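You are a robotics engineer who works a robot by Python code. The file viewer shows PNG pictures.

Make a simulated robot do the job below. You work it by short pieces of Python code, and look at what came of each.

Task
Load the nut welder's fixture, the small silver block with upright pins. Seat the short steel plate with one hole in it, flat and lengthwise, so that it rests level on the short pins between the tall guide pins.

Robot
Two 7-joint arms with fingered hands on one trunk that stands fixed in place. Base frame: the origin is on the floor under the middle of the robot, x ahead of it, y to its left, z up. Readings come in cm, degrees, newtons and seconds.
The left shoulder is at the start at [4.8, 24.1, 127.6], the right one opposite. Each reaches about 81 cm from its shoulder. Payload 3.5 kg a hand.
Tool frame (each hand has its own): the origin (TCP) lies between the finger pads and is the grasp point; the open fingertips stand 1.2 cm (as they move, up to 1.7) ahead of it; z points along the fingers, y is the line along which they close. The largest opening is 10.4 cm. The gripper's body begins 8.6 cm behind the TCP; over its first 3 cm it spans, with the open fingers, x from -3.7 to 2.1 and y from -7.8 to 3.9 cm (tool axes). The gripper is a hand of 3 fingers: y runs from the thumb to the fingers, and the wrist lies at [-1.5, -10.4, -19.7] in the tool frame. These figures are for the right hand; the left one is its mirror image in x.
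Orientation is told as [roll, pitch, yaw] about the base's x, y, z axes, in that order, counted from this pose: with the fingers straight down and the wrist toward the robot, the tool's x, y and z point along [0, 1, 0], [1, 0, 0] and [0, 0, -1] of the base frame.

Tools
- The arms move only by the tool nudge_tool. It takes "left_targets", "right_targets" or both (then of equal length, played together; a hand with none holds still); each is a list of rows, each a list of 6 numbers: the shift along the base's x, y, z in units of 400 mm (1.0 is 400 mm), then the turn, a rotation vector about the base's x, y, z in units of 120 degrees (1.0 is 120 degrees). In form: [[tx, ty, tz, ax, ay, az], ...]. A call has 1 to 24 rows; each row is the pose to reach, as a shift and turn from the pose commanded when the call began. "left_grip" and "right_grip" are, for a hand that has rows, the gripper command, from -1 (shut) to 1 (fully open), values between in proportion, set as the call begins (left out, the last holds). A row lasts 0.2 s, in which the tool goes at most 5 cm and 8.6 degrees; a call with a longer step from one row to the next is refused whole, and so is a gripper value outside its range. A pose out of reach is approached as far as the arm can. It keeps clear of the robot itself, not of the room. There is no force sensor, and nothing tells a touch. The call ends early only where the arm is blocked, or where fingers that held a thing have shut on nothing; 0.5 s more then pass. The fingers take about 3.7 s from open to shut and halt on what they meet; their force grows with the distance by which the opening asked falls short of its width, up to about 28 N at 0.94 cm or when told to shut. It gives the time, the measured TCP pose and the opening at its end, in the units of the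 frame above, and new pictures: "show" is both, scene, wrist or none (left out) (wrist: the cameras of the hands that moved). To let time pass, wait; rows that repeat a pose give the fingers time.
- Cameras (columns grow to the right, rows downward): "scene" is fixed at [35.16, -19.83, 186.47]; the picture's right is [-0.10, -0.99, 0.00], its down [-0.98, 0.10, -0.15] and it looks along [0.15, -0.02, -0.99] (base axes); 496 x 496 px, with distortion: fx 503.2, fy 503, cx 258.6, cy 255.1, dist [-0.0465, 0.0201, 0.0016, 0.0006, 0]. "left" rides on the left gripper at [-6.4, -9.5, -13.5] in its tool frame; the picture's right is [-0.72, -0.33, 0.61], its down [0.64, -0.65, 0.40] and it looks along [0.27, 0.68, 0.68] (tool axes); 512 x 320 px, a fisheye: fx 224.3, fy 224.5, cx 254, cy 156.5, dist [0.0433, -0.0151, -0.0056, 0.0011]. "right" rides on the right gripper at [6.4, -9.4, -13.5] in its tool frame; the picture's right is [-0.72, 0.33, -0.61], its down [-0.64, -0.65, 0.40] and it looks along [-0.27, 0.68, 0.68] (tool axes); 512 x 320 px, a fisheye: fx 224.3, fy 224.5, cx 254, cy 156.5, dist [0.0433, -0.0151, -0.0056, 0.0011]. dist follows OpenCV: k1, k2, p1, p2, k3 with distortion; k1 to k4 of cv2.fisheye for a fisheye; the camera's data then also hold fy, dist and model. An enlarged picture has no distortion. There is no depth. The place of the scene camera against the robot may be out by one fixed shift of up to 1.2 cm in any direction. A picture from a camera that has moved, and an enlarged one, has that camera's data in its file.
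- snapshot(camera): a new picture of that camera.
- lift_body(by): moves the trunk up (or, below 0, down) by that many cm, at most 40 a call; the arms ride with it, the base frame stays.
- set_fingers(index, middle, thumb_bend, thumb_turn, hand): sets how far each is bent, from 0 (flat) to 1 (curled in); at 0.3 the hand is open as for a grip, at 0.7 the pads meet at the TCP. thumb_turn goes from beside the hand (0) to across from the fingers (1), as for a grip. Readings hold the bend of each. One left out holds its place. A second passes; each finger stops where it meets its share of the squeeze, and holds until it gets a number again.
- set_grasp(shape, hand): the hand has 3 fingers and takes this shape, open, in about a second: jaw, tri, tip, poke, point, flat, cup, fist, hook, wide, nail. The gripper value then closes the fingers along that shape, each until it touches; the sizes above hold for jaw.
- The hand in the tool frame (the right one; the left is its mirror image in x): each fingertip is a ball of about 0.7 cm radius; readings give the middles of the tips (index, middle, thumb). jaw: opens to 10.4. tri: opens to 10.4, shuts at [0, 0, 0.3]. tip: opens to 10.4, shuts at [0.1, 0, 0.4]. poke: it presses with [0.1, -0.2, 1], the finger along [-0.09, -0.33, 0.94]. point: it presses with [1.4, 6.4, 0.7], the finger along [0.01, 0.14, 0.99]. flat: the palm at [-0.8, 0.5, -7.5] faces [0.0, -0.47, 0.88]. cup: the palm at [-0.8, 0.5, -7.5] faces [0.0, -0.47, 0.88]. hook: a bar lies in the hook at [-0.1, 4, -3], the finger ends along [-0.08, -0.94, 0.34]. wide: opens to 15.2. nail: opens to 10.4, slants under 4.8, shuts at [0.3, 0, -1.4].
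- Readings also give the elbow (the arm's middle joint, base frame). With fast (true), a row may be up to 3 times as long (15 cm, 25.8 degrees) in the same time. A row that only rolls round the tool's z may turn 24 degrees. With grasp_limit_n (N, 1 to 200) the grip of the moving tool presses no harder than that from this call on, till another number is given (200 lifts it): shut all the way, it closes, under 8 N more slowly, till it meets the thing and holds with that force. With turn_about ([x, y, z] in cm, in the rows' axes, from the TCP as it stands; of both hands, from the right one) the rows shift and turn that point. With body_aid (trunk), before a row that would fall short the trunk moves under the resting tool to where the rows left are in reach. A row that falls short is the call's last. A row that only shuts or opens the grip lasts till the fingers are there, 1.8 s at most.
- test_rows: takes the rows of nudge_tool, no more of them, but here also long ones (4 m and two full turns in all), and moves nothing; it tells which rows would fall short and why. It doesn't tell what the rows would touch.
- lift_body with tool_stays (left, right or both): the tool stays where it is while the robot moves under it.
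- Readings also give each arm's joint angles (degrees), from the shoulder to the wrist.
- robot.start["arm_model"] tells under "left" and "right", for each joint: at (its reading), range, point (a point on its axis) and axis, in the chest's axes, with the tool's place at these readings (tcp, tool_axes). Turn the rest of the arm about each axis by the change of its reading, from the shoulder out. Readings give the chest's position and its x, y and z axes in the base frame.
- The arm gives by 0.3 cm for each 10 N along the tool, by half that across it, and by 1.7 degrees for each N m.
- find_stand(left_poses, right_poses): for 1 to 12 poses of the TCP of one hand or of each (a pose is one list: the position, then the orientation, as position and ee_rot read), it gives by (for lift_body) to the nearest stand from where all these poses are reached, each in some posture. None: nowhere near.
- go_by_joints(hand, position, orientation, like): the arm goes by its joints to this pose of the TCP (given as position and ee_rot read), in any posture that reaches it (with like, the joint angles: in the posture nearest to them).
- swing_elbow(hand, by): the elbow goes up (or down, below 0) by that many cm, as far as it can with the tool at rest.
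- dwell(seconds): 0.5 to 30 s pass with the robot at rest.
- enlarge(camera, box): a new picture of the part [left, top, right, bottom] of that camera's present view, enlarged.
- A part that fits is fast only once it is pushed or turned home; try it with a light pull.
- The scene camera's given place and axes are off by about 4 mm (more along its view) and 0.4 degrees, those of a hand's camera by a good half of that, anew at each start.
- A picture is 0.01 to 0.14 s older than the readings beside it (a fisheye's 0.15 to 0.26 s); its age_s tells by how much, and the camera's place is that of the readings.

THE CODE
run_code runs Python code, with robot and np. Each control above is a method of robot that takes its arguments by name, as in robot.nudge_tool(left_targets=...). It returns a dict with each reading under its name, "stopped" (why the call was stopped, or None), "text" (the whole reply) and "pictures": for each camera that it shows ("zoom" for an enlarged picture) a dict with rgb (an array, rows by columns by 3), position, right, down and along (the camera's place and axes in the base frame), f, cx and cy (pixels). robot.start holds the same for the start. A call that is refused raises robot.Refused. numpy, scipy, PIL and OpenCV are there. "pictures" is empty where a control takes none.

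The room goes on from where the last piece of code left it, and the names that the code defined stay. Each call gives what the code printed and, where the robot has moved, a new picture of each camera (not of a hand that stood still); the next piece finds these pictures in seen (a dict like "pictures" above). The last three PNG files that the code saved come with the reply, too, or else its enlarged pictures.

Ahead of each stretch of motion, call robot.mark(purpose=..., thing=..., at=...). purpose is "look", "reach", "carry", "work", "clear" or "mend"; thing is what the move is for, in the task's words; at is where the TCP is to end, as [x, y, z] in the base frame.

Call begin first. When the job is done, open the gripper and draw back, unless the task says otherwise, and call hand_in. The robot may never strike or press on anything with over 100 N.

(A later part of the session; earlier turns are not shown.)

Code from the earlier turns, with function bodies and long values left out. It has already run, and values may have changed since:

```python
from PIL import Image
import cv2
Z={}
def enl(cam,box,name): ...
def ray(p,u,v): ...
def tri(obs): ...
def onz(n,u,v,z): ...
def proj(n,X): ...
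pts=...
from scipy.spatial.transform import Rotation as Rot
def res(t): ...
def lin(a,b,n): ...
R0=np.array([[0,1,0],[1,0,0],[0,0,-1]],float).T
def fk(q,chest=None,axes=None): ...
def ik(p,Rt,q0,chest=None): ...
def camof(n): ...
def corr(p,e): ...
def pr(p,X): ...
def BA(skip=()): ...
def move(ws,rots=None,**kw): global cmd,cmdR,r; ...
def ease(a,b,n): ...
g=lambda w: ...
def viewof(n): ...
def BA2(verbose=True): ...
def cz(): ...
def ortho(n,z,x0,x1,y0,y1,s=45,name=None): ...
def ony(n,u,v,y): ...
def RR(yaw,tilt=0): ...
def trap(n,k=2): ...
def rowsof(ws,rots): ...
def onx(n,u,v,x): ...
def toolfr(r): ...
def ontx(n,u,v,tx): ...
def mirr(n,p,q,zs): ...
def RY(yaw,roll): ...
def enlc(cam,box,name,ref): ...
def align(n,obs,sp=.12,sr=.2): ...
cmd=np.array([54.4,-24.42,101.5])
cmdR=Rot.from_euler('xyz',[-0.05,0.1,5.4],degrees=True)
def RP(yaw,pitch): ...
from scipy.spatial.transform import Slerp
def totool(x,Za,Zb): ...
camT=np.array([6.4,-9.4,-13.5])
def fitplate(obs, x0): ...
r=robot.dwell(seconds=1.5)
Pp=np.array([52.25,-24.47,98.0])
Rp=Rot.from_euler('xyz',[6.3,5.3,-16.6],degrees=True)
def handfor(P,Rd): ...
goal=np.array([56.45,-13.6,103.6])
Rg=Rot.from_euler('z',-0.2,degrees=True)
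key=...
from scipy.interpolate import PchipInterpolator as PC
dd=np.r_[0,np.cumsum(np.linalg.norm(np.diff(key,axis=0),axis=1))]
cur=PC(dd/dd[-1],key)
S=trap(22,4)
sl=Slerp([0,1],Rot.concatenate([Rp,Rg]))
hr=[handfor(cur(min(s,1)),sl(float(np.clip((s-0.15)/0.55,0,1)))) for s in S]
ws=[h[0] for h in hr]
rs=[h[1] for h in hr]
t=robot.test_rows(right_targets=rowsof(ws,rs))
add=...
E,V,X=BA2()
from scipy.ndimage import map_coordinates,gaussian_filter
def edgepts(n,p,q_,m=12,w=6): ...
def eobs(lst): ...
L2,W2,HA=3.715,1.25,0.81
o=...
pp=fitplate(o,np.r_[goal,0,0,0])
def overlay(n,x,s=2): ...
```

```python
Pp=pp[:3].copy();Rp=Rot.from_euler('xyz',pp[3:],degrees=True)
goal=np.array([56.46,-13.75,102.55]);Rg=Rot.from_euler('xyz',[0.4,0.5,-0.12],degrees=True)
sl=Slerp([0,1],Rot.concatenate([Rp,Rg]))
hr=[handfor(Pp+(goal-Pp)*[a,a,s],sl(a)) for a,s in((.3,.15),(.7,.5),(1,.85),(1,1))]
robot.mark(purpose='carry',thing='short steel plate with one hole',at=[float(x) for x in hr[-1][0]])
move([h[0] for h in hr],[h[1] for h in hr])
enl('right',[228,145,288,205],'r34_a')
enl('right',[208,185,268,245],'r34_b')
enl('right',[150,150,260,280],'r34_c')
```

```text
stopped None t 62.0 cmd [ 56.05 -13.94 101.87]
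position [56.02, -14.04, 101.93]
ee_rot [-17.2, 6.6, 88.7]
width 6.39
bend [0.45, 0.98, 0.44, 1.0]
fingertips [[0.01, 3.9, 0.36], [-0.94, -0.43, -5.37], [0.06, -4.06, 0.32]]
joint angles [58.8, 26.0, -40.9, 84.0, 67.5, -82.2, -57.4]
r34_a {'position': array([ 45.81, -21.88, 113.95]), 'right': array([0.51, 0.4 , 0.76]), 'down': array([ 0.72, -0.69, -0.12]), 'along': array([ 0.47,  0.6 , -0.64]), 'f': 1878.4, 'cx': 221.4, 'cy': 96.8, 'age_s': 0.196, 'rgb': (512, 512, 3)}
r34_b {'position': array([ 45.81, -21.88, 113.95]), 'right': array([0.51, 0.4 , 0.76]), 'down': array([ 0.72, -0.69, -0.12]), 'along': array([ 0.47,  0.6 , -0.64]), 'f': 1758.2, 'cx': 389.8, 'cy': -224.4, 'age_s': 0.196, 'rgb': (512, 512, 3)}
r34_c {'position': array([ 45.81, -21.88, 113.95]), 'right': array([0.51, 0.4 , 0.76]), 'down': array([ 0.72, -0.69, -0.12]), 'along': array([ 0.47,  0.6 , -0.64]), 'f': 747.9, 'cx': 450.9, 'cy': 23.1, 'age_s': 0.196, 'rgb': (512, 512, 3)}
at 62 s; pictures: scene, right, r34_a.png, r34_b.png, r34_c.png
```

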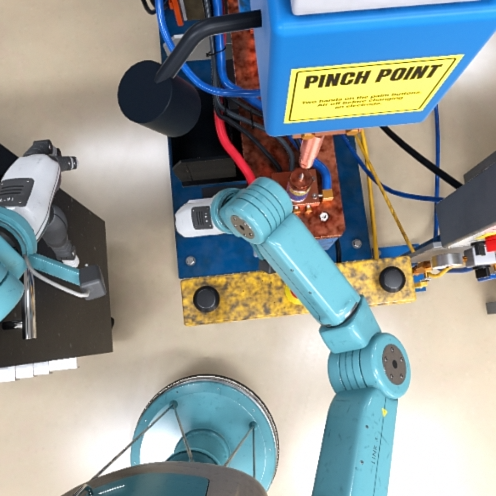

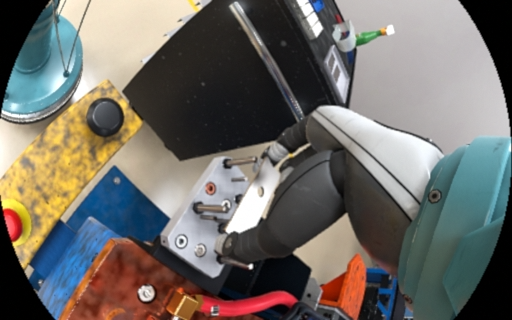

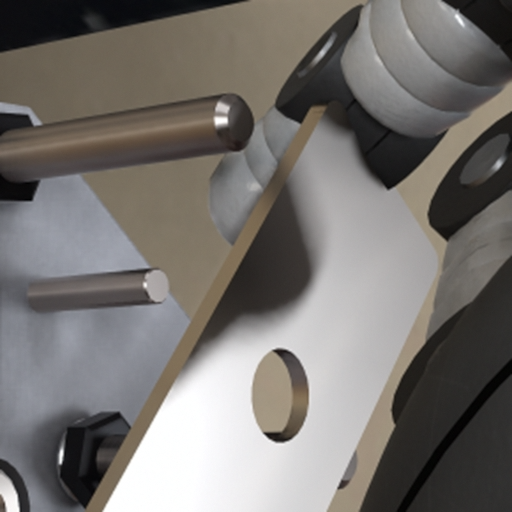

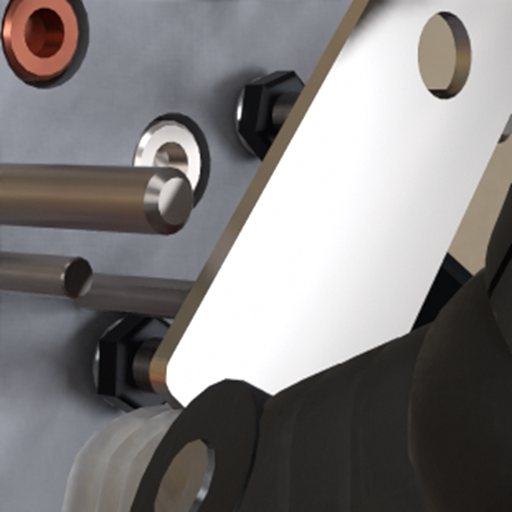

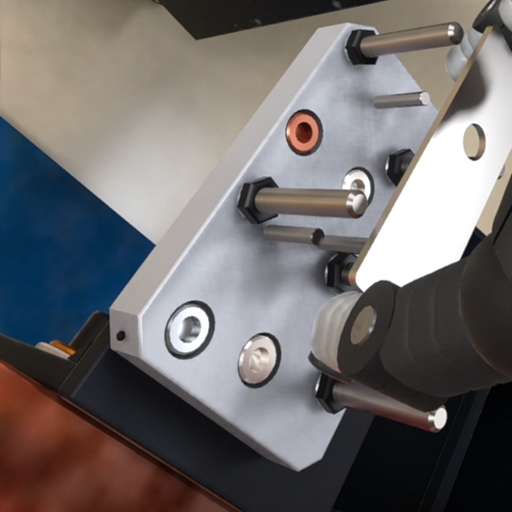

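```python
cz()
align('r34',[('Cr34_a',X['T1'],240,121),('Cr34_a',X['S1'],156.5,285.5),('Cr34_b',X['T4'],175,200),('Cr34_b',X['S3'],78.5,277),('Cr34_c',X['T5'],441,418.5),('Cr34_c',X['red'],304,132),('Cr34_c',X['w2'],259,360),('Cr34_c',X['g'],189.5,329)])
def plateobs(v):
    a_,b_='C%s_a'%v,'C%s_b'%v
    return eobs([(a_,'near',(318,128),(200,337),5),(a_,'near',(160,408),(108,501),4),(a_,'far',(425,305),(362,440),6),(a_,'left',(400,194),(431,239),5),
 (b_,'near',(330,68),(173,350),8),(b_,'far',(494,150),(415,320),8),(b_,'right',(172,395),(180,403),3)])+[(a_,'hole',280,395.5),(b_,'hole',444.5,55.5)]
pp=fitplate(plateobs('r34'),np.r_[goal,0,0,0])
def gaps(pp):
    R=Rot.from_euler('xyz',pp[3:],degrees=True)
    for k in ['T1','T2','T3','T4']:v=R.inv().apply(np.r_[X[k][:2],pp[2]]-pp[:3]);print(k,'gap',round(abs(v[0])-W2-.3,2),end='; ')
    for k in ['S1','S2','S3']:v=R.inv().apply(X[k]-pp[:3]);print(k,v+[0,0,.15],end='; ')
    print()
gaps(pp)
```

```text
Traceback (most recent call last):
  File "code77", line 3, in <module>
    align('r34',[('Cr34_a',X['T1'],240,121),('Cr34_a',X['S1'],156.5,285.5),('Cr34_b',X['T4'],175,200),('Cr34_b',X['S3'],78.5,277),('Cr34_c',X['T5'],441,418.5),('Cr34_c',X['red'],304,132),('Cr34_c',X['w2'],259,360),('Cr34_c',X['g'],189.5,329)])
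    ~~~~~^^^^^^^^^^^^^^^^^^^^^^^^^^^^^^^^^^^^^^^^^^^^^^^^^^^^^^^^^^^^^^^^^^^^^^^^^^^^^^^^^^^^^^^^^^^^^^^^^^^^^^^^^^^^^^^^^^^^^^^^^^^^^^^^^^^^^^^^^^^^^^^^^^^^^^^^^^^^^^^^^^^^^^^^^^^^^^^^^^^^^^^^^^^^^^^^^^^^^^^^^^^^^^^^^^^^^^^^^^^^^^^^^^^^^^^^^^
  File "code50", line 6, in align
    s=least_squares(f,np.zeros(6),loss='soft_l1');print(n,s.x,np.round(s.fun[:-6],1))
  File "code50", line 5, in f
    return np.r_[np.concatenate([(pr(corr(Z[m],e),Xk)-[u,v]) for m,Xk,u,v in obs]),e/([sp]*3+[sr]*3)]
                                          ~^^^
KeyError: 'Cr34_c'
at 62 s; pictures: none, as the robot has not moved
```

```python
def cz():
    for n in list(Z):
        if not n.startswith('C'): Z['C'+n]=corr(Z[n],E[camof(n)]+V.get(viewof(n),0))
cz()
align('r34',[('Cr34_a',X['T1'],240,121),('Cr34_a',X['S1'],156.5,285.5),('Cr34_b',X['T4'],175,200),('Cr34_b',X['S3'],78.5,277),('Cr34_c',X['T5'],441,418.5),('Cr34_c',X['red'],304,132),('Cr34_c',X['w2'],259,360),('Cr34_c',X['g'],189.5,329)])
def plateobs(v):
    a_,b_='C%s_a'%v,'C%s_b'%v
    return eobs([(a_,'near',(318,128),(200,337),5),(a_,'near',(160,408),(108,501),4),(a_,'far',(425,305),(362,440),6),(a_,'left',(400,194),(431,239),5),
 (b_,'near',(330,68),(173,350),8),(b_,'far',(494,150),(415,320),8),(b_,'right',(172,395),(180,403),3)])+[(a_,'hole',280,395.5),(b_,'hole',444.5,55.5)]
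pp=fitplate(plateobs('r34'),np.r_[goal,0,0,0])
def gaps(pp):
    R=Rot.from_euler('xyz',pp[3:],degrees=True)
    for k in ['T1','T2','T3','T4']:v=R.inv().apply(np.r_[X[k][:2],pp[2]]-pp[:3]);print(k,'gap',round(abs(v[0])-W2-.3,2),end='; ')
    for k in ['S1','S2','S3']:v=R.inv().apply(X[k]-pp[:3]);print(k,v+[0,0,.15],end='; ')
    print()
gaps(pp)
```

```text
r34 [ 0.17 -0.05 -0.01  0.17 -0.   -0.09] [-0.1 -0.1 -0.1 -0.4  0.6 -0.2 -0.2  0.8 -1.6  0.  -0.1 -0.1  0.5 -0.3
  0.2  0.3]
pose [ 56.47 -13.63 102.66   0.71   0.92  -0.16] sd [0.07 0.05 0.07 0.36 0.4  0.32] 
res [-0.1  0.1  0.3  0.3  0.3  0.1  0.1  0.1  0.2 -0.3 -0.3 -0.4 -0.1 -0.
  0.1 -0.5 -0.4 -0.2  0.1  0.2 -0.1 -0.3 -0.2 -0.2 -0.1 -0.2 -0.2 -0.
 -0.1 -0.2 -0.1  0.1  0.   0.4  0.3  0.4 -0.1 -0.1 -0.1  0.2 -0.2  0.4
 -0.5]
T1 gap 0.15; T2 gap 0.12; T3 gap 0.12; T4 gap 0.14; S1 [-0.05  2.31 -2.31]; S2 [ 0.77 -1.84 -2.24]; S3 [-0.74 -2.58 -2.25];
at 62 s; pictures: none, as the robot has not moved
```

```python
tgt=cmd+[-0.01,-0.05,-1.1]
robot.mark(purpose='carry',thing='short steel plate with one hole',at=[float(x) for x in tgt])
move(ease(cmd,tgt,5))
enl('right',[228,145,288,205],'r35_a')
enl('right',[208,185,268,245],'r35_b')
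enl('right',[150,150,260,280],'r35_c')
```

```text
stopped None t 63.2 cmd [ 56.04 -13.99 100.77]
position [56.23, -13.9, 100.86]
ee_rot [-17.2, 6.7, 88.7]
width 6.39
bend [0.45, 0.98, 0.44, 1.0]
fingertips [[0.01, 3.9, 0.36], [-0.94, -0.43, -5.37], [0.06, -4.06, 0.32]]
joint angles [57.9, 25.7, -41.2, 83.1, 66.9, -81.0, -58.4]
r35_a {'position': array([ 45.67, -21.74, 112.88]), 'right': array([0.51, 0.4 , 0.76]), 'down': array([ 0.72, -0.69, -0.12]), 'along': array([ 0.47,  0.6 , -0.64]), 'f': 1878.4, 'cx': 221.4, 'cy': 96.8, 'age_s': 0.195, 'rgb': (512, 512, 3)}
r35_b {'position': array([ 45.67, -21.74, 112.88]), 'right': array([0.51, 0.4 , 0.76]), 'down': array([ 0.72, -0.69, -0.12]), 'along': array([ 0.47,  0.6 , -0.64]), 'f': 1758.2, 'cx': 389.8, 'cy': -224.4, 'age_s': 0.195, 'rgb': (512, 512, 3)}
r35_c {'position': array([ 45.67, -21.74, 112.88]), 'right': array([0.51, 0.4 , 0.76]), 'down': array([ 0.72, -0.69, -0.12]), 'along': array([ 0.47,  0.6 , -0.64]), 'f': 747.9, 'cx': 450.9, 'cy': 23.1, 'age_s': 0.195, 'rgb': (512, 512, 3)}
at 63 s; pictures: scene, right, r35_a.png, r35_b.png, r35_c.png
```

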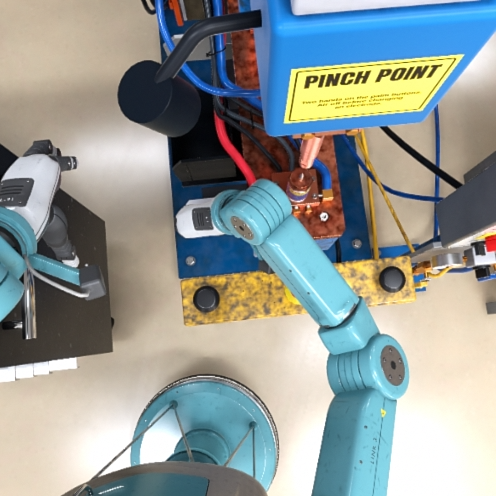

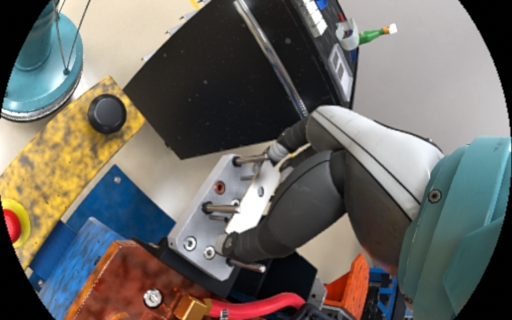

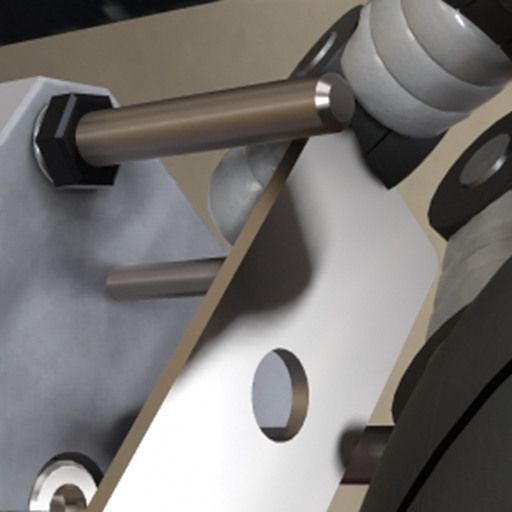

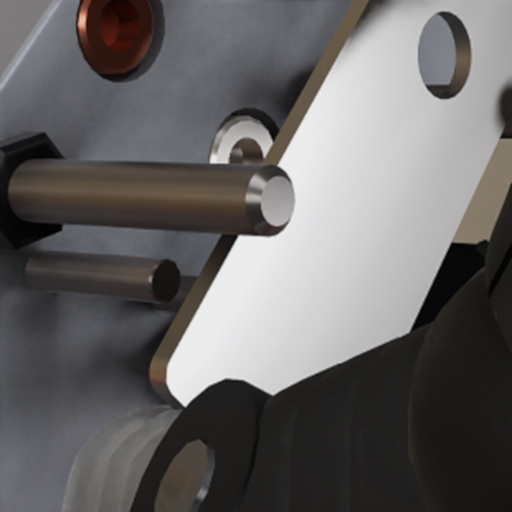

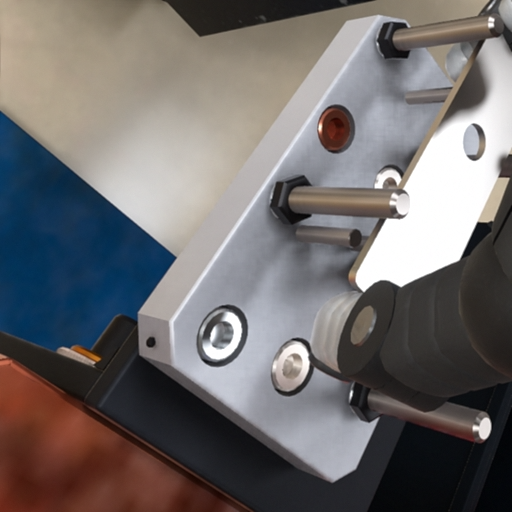

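```python
cz()
align('r35',[('Cr35_a',X['T1'],342,101),('Cr35_b',X['T4'],277.5,201),('Cr35_b',X['S3'],166.5,281),('Cr35_c',X['T5'],486,427),('Cr35_c',X['red'],336,128.5),('Cr35_c',X['w2'],292.5,366),('Cr35_c',X['g'],222,335)])
pp=fitplate(plateobs('r35'),pp-[0,0,1.1,0,0,0]);gaps(pp)
dz=(100.235+.15)-pp[2];dx=float(np.clip(56.46-pp[0],-.1,.1));print(dz,dx)
tgt=cmd+[dx,-0.05,dz]
robot.mark(purpose='carry',thing='short steel plate with one hole',at=[float(x) for x in tgt])
move(ease(cmd,tgt,6))
enl('right',[228,145,288,205],'r36_a')
enl('right',[208,185,268,245],'r36_b')
enl('right',[165,145,295,285],'r36_c')
```

```text
r35 [ 0.06  0.11  0.09 -0.23  0.03 -0.09] [-0.5  0.1  0.2 -0.5  0.1 -0.  -2.1  1.7  0.2 -0.2  0.7  0.2  0.6  0.2]
pose [ 56.5  -13.67 101.39   0.5    0.84  -0.33] sd [0.07 0.05 0.07 0.36 0.4  0.33] 
res [ 0.3 -0.1  0.2  0.2  0.2  0.1 -0.  -0.1  0.  -0.4 -0.3 -0.2 -0.1  0.1
  0.3 -0.7 -0.4 -0.   0.1  0.2 -0.2 -0.2 -0.2 -3.6  2.8 -0.2 -0.1 -0.
 -0.2 -0.2 -0.1 -0.1  0.3  0.3  0.3  0.4 -0.2 -0.1 -0.   0.2 -0.2  0.4
 -0.5]
T1 gap 0.18; T2 gap 0.09; T3 gap 0.1; T4 gap 0.16; S1 [-0.1   2.37 -1.03]; S2 [ 0.73 -1.78 -0.98]; S3 [-0.78 -2.53 -0.99]; 
-1.0056283100144867 -0.03542053963391112
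stopped None t 64.9 cmd [ 56.   -14.04  99.76]
position [56.07, -14.02, 100.16]
ee_rot [-17.4, 6.3, 88.7]
width 6.33
bend [0.46, 0.96, 0.44, 1.0]
fingertips [[0.05, 3.82, 0.29], [-0.92, -0.41, -5.24], [0.06, -4.06, 0.32]]
joint angles [57.1, 25.8, -41.3, 82.9, 66.7, -80.0, -59.0]
r36_a {'position': array([ 45.7 , -21.92, 112.15]), 'right': array([0.51, 0.4 , 0.76]), 'down': array([ 0.72, -0.69, -0.12]), 'along': array([ 0.47,  0.6 , -0.64]), 'f': 1878.4, 'cx': 221.4, 'cy': 96.8, 'age_s': 0.194, 'rgb': (512, 512, 3)}
r36_b {'position': array([ 45.7 , -21.92, 112.15]), 'right': array([0.51, 0.4 , 0.76]), 'down': array([ 0.72, -0.69, -0.12]), 'along': array([ 0.47,  0.6 , -0.64]), 'f': 1758.2, 'cx': 389.8, 'cy': -224.4, 'age_s': 0.194, 'rgb': (512, 512, 3)}
r36_c {'position': array([ 45.7 , -21.92, 112.15]), 'right': array([0.51, 0.4 , 0.76]), 'down': array([ 0.72, -0.69, -0.12]), 'along': array([ 0.47,  0.6 , -0.64]), 'f': 706.0, 'cx': 347.9, 'cy': 37.7, 'age_s': 0.194, 'rgb': (512, 512, 3)}
at 65 s; pictures: scene, right, r36_a.png, r36_b.png, r36_c.png
```

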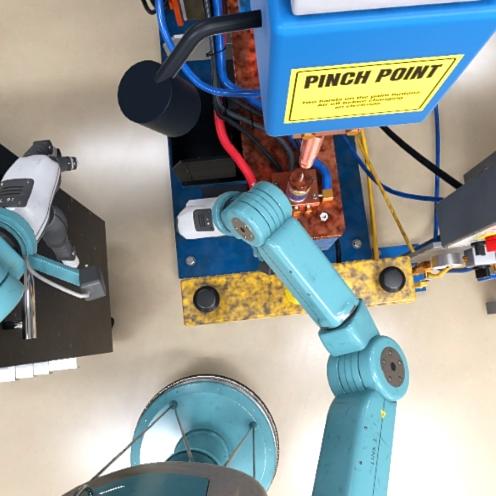

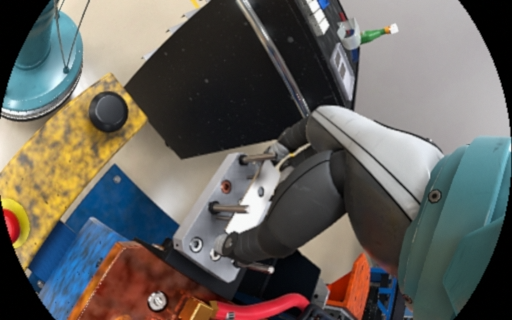

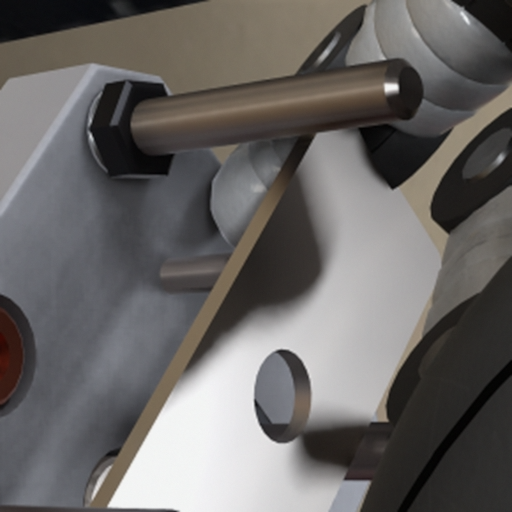

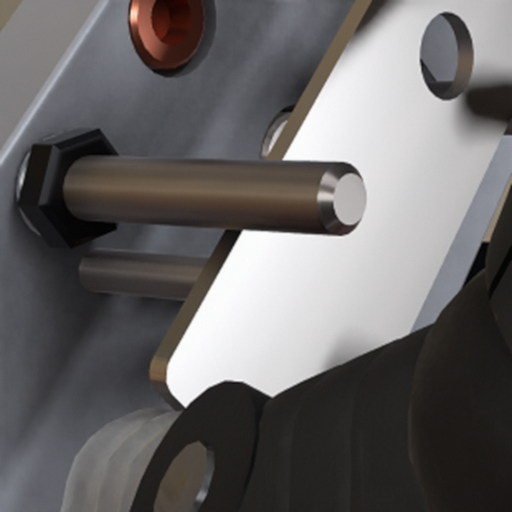

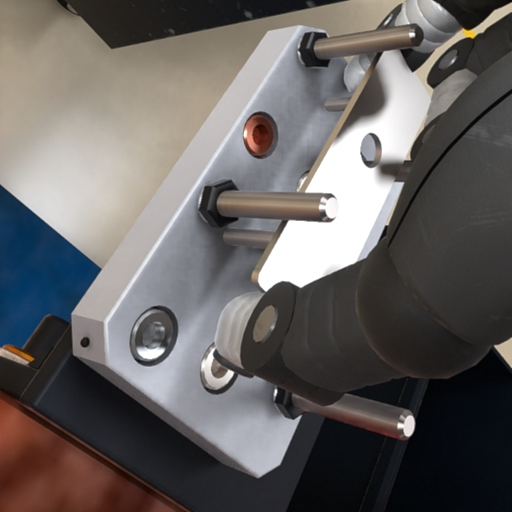

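```python
cz()
align('r36',[('Cr36_a',X['T1'],410,87.5),('Cr36_b',X['T4'],350,199),('Cr36_c',X['T5'],409,425.5),('Cr36_c',X['red'],260,135),('Cr36_c',X['g'],153.5,335.5)])
pp=fitplate(plateobs('r36'),pp-[0,0,.8,0,0,0]);gaps(pp)
tgt=cmd+[0,0,0.12]
robot.mark(purpose='clear',thing='short steel plate with one hole',at=[float(x) for x in tgt])
if pp[2]<100.85:
    move([tgt]*5,right_grip=g(8.5))
    enl('right',[228,145,288,205],'r37_a')
    enl('right',[208,185,268,245],'r37_b')
    enl('right',[165,145,295,285],'r37_c')
```

```text
r36 [-0.02  0.01  0.18 -0.04 -0.03 -0.  ] [-0.3  0.1  0.1 -0.3 -0.7  0.6  0.2 -0.4  0.8  0.2]
pose [ 56.49 -13.74 100.65   1.03   1.03  -0.59] sd [0.08 0.06 0.09 0.43 0.47 0.39] 
res [ 2.6 -0.2 -0.1  0.1  0.1  0.   0.1  0.   0.  -0.5 -0.4  3.8  3.2 -0.1
 -0.1 -0.3 -0.1 -0.1  0.   0.4 -0.3 -0.2 -0.2  0.3  0.1 -0.1  0.2  0.2
 -0.3 -0.2 -0.1 -0.1 -0.   0.2  0.3  0.3 -0.1  0.   0.   2.7  0.6  2.7
  0.3]
T1 gap 0.19; T2 gap 0.09; T3 gap 0.12; T4 gap 0.15; S1 [-0.12  2.44 -0.32]; S2 [ 0.73 -1.71 -0.22]; S3 [-0.77 -2.47 -0.23]; 
stopped None t 66.4 cmd [ 56.   -14.04  99.88]
position [56.05, -14.08, 99.87]
ee_rot [-17.2, 6.9, 88.6]
width 8.2
bend [0.37, 0.93, 0.38, 0.98]
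fingertips [[0.01, 5.03, 0.33], [-0.88, -0.38, -4.67], [-0.01, -4.98, 0.28]]
joint angles [57.0, 25.9, -41.5, 82.8, 66.4, -80.2, -58.9]
r37_a {'position': array([ 45.79, -21.9 , 112.05]), 'right': array([0.52, 0.41, 0.75]), 'down': array([ 0.72, -0.69, -0.12]), 'along': array([ 0.47,  0.6 , -0.65]), 'f': 1878.4, 'cx': 221.4, 'cy': 96.8, 'age_s': 0.193, 'rgb': (512, 512, 3)}
r37_b {'position': array([ 45.79, -21.9 , 112.05]), 'right': array([0.52, 0.41, 0.75]), 'down': array([ 0.72, -0.69, -0.12]), 'along': array([ 0.47,  0.6 , -0.65]), 'f': 1758.2, 'cx': 389.8, 'cy': -224.4, 'age_s': 0.193, 'rgb': (512, 512, 3)}
r37_c {'position': array([ 45.79, -21.9 , 112.05]), 'right': array([0.52, 0.41, 0.75]), 'down': array([ 0.72, -0.69, -0.12]), 'along': array([ 0.47,  0.6 , -0.65]), 'f': 706.0, 'cx': 347.9, 'cy': 37.7, 'age_s': 0.193, 'rgb': (512, 512, 3)}
at 66 s; pictures: scene, right, r37_a.png, r37_b.png, r37_c.png
```

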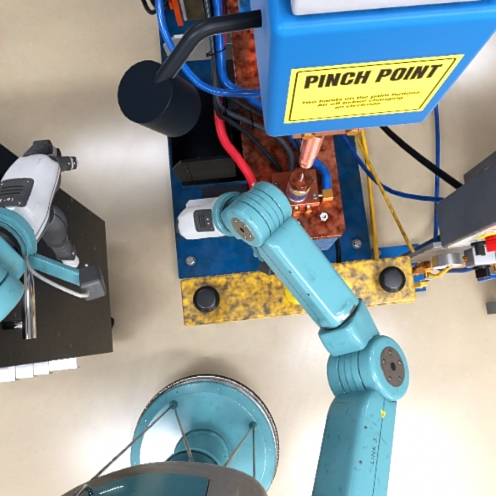

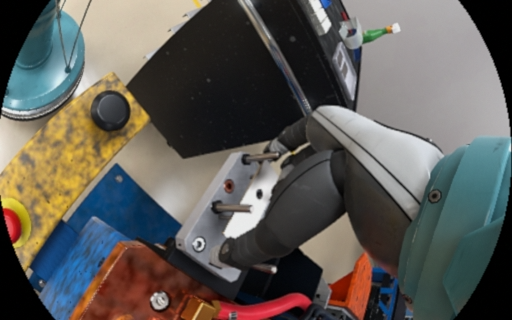

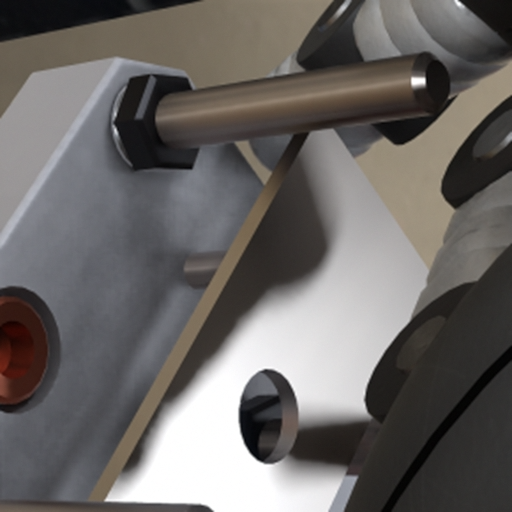

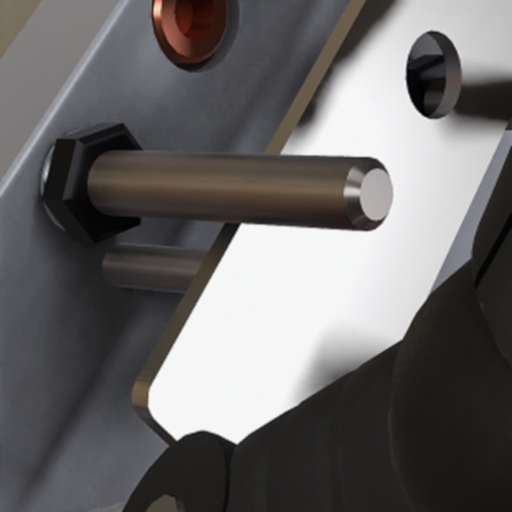

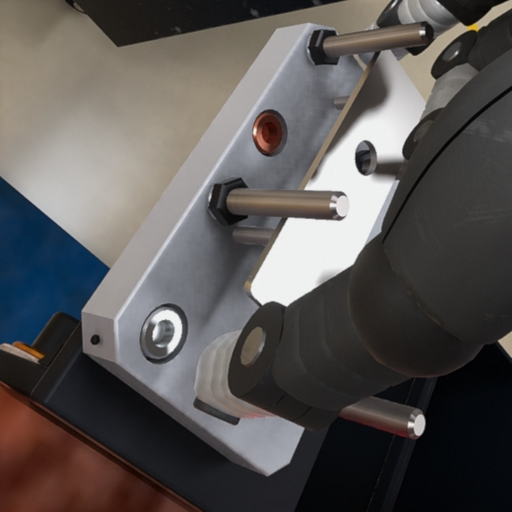

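```python
cz();raw=dict(Z['Cr37_a'])
align('r37',[('Cr37_a',X['T1'],437.5,82),('Cr37_b',X['T4'],376,194),('Cr37_c',X['T5'],420,423),('Cr37_c',X['red'],269.5,132.5),('Cr37_c',X['g'],163.5,333.5)])
a_,b_='Cr37_a','Cr37_b'
o=eobs([(a_,'near',(305,141),(175,376),6),(a_,'left',(342,141),(425,259),6),(b_,'near',(236,232),(158,372),6),(b_,'near',(298,122),(283,149),3),(b_,'far',(503,142),(434,286),8),(b_,'right',(156,419),(172,437),4)])+[(a_,'hole',269,416),(b_,'hole',433.5,75)]
pp=fitplate(o,pp);gaps(pp)
T,RT=toolfr(r);Tc=totool(Z['r37_a']['position']-RT@camT,raw,Z['Cr37_a'])
for t in r['right_fingertips']:print(T+RT@t,Tc+RT@t)
print('ends y',pp[1]+L2,pp[1]-L2)
```

```text
r37 [-0.07 -0.03  0.1  -0.02 -0.07 -0.02] [-0.5 -0.2  0.3 -0.2 -1.2  1.9  0.5  0.1  1.2 -0.2]
pose [ 56.39 -14.11 100.42  -0.1   -0.25  -0.8 ] sd [0.05 0.03 0.06 0.32 0.3  0.26] 
res [-0.5 -0.1  0.  -0.   0.1  0.2 -0.5 -0.4 -0.  -0.   0.   0.  -0.2  0.
 -0.   0.  -0.   0.1  0.1 -0.1 -0.1 -0.1 -0.1  0.   0.   0.   0.1  0.1
  0.2 -0.1  0.  -0.1 -0.3  0.  -0.3  0.9 -0.9]
T1 gap 0.11; T2 gap 0.18; T3 gap 0.22; T4 gap 0.04; S1 [-0.04  2.82 -0.04]; S2 [ 0.82 -1.33 -0.04]; S3 [-0.67 -2.09 -0.03]; 
[56.26 -9.13 98.95] [56.28 -9.15 98.94]
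[ 55.51 -13.88 104.6 ] [ 55.54 -13.9  104.6 ]
[ 56.02 -19.06 100.21] [ 56.05 -19.08 100.2 ]
ends y -10.391546950749065 -17.821546950749067
at 66 s; pictures: none, as the robot has not moved
```

```python
key=np.array([cmd,cmd+[0,0,2],cmd+[0,0,4.4],cmd+[-1.5,-0.5,6.6],cmd+[-5.5,-2.5,8.4],cmd+[-11,-6,9.5]])
dd=np.r_[0,np.cumsum(np.linalg.norm(np.diff(key,axis=0),axis=1))];cur=PC(dd/dd[-1],key)
ws=[cur(min(s,1)) for s in trap(13,4)]
print(robot.test_rows(right_targets=rowsof(ws,[cmdR]*len(ws)))['text'])
robot.mark(purpose='clear',thing='short steel plate with one hole',at=[float(x) for x in ws[-1]])
move(ws,right_grip=1)
enl('scene',[175,175,257,257],'s38_a')
enl('left',[365,135,445,215],'l38_a')
```

```text
every row is in reach
right fingertips at the last pose, as now bent (base frame): [[45.2, -15.0, 108.5], [44.5, -19.8, 114.2], [45.0, -25.0, 109.7]]
stopped None t 69.4 cmd [ 45.   -20.04 109.38]
position [44.92, -20.02, 109.28]
ee_rot [-17.3, 7.0, 88.7]
width 9.79
bend [0.31, 0.93, 0.33, 0.97]
fingertips [[0.03, 5.75, 0.16], [-0.88, -0.38, -4.67], [0.05, -5.9, 0.25]]
joint angles [52.5, 43.9, -29.7, 115.4, 79.4, -92.5, -43.1]
s38_a {'position': array([ 35.16, -19.83, 186.47]), 'right': array([-0.1 , -0.99,  0.  ]), 'down': array([-0.98,  0.1 , -0.15]), 'along': array([ 0.15, -0.02, -0.99]), 'f': 3033.0, 'cx': 505.7, 'cy': 484.6, 'age_s': 0.078, 'rgb': (496, 496, 3)}
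l38_a {'position': array([ 42.3 ,  -6.19, 144.11]), 'right': array([-0.33, -0.72, -0.61]), 'down': array([-0.65,  0.64, -0.41]), 'along': array([ 0.68,  0.27, -0.68]), 'f': 851.1, 'cx': -455.5, 'cy': 161.0, 'age_s': 0.207, 'rgb': (512, 512, 3)}
at 69 s; pictures: scene, right, s38_a.png, l38_a.png
```

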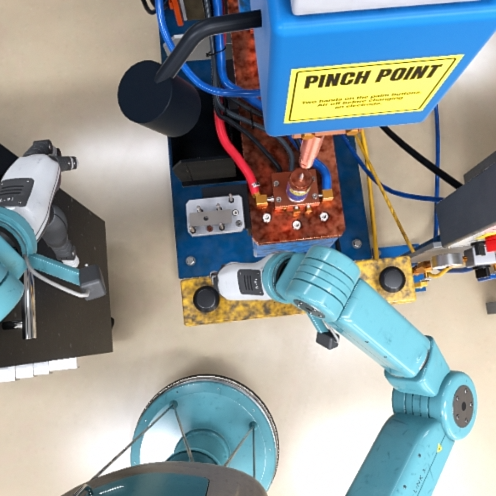

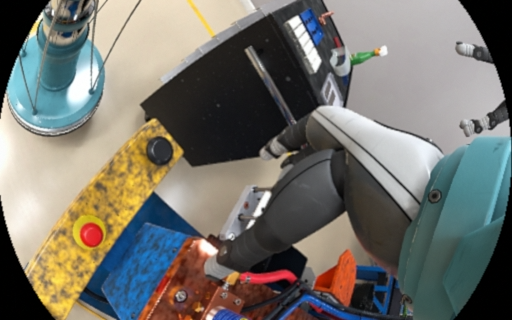

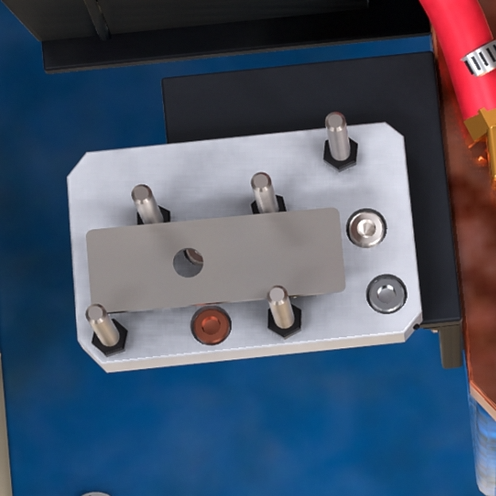

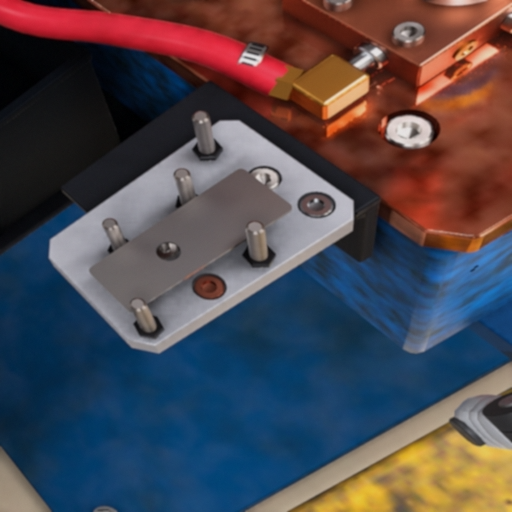

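```python
cz()
for k,o in {'hole':[('Cs_fix',188,263),('Cl_fix',168,251)],'FL':[('Cs_fix',85,230),('Cl_fix',88,269)],'FR':[('Cs_fix',338,207),('Cl_fix',241,167)],'NR':[('Cs_fix',346,292),('Cl_fix',294,209)]}.items():print(k,*tri(o))
for k in ('S1','S2','S3'):print(k,*tri([('C'+n,u_,v_) for n,u_,v_ in pts[k][:2]]))
```

```text
hole [ 56.39 -13.29 100.35] [0.01, 0.01]
FL [ 57.61 -10.41 100.55] [0.02, 0.02]
FR [ 57.61 -17.82 100.32] [0.01, 0.01]
NR [ 55.1  -17.8  100.13] [0.02, 0.02]
S1 [ 56.43 -11.26  99.98] [0.01, 0.01]
S2 [ 57.19 -15.44 100.3 ] [0.03, 0.03]
S3 [ 55.68 -16.19 100.28] [0.01, 0.01]
at 69 s; pictures: none, as the robot has not moved
```

Request:
hand_in()

```text
Handed in.
```

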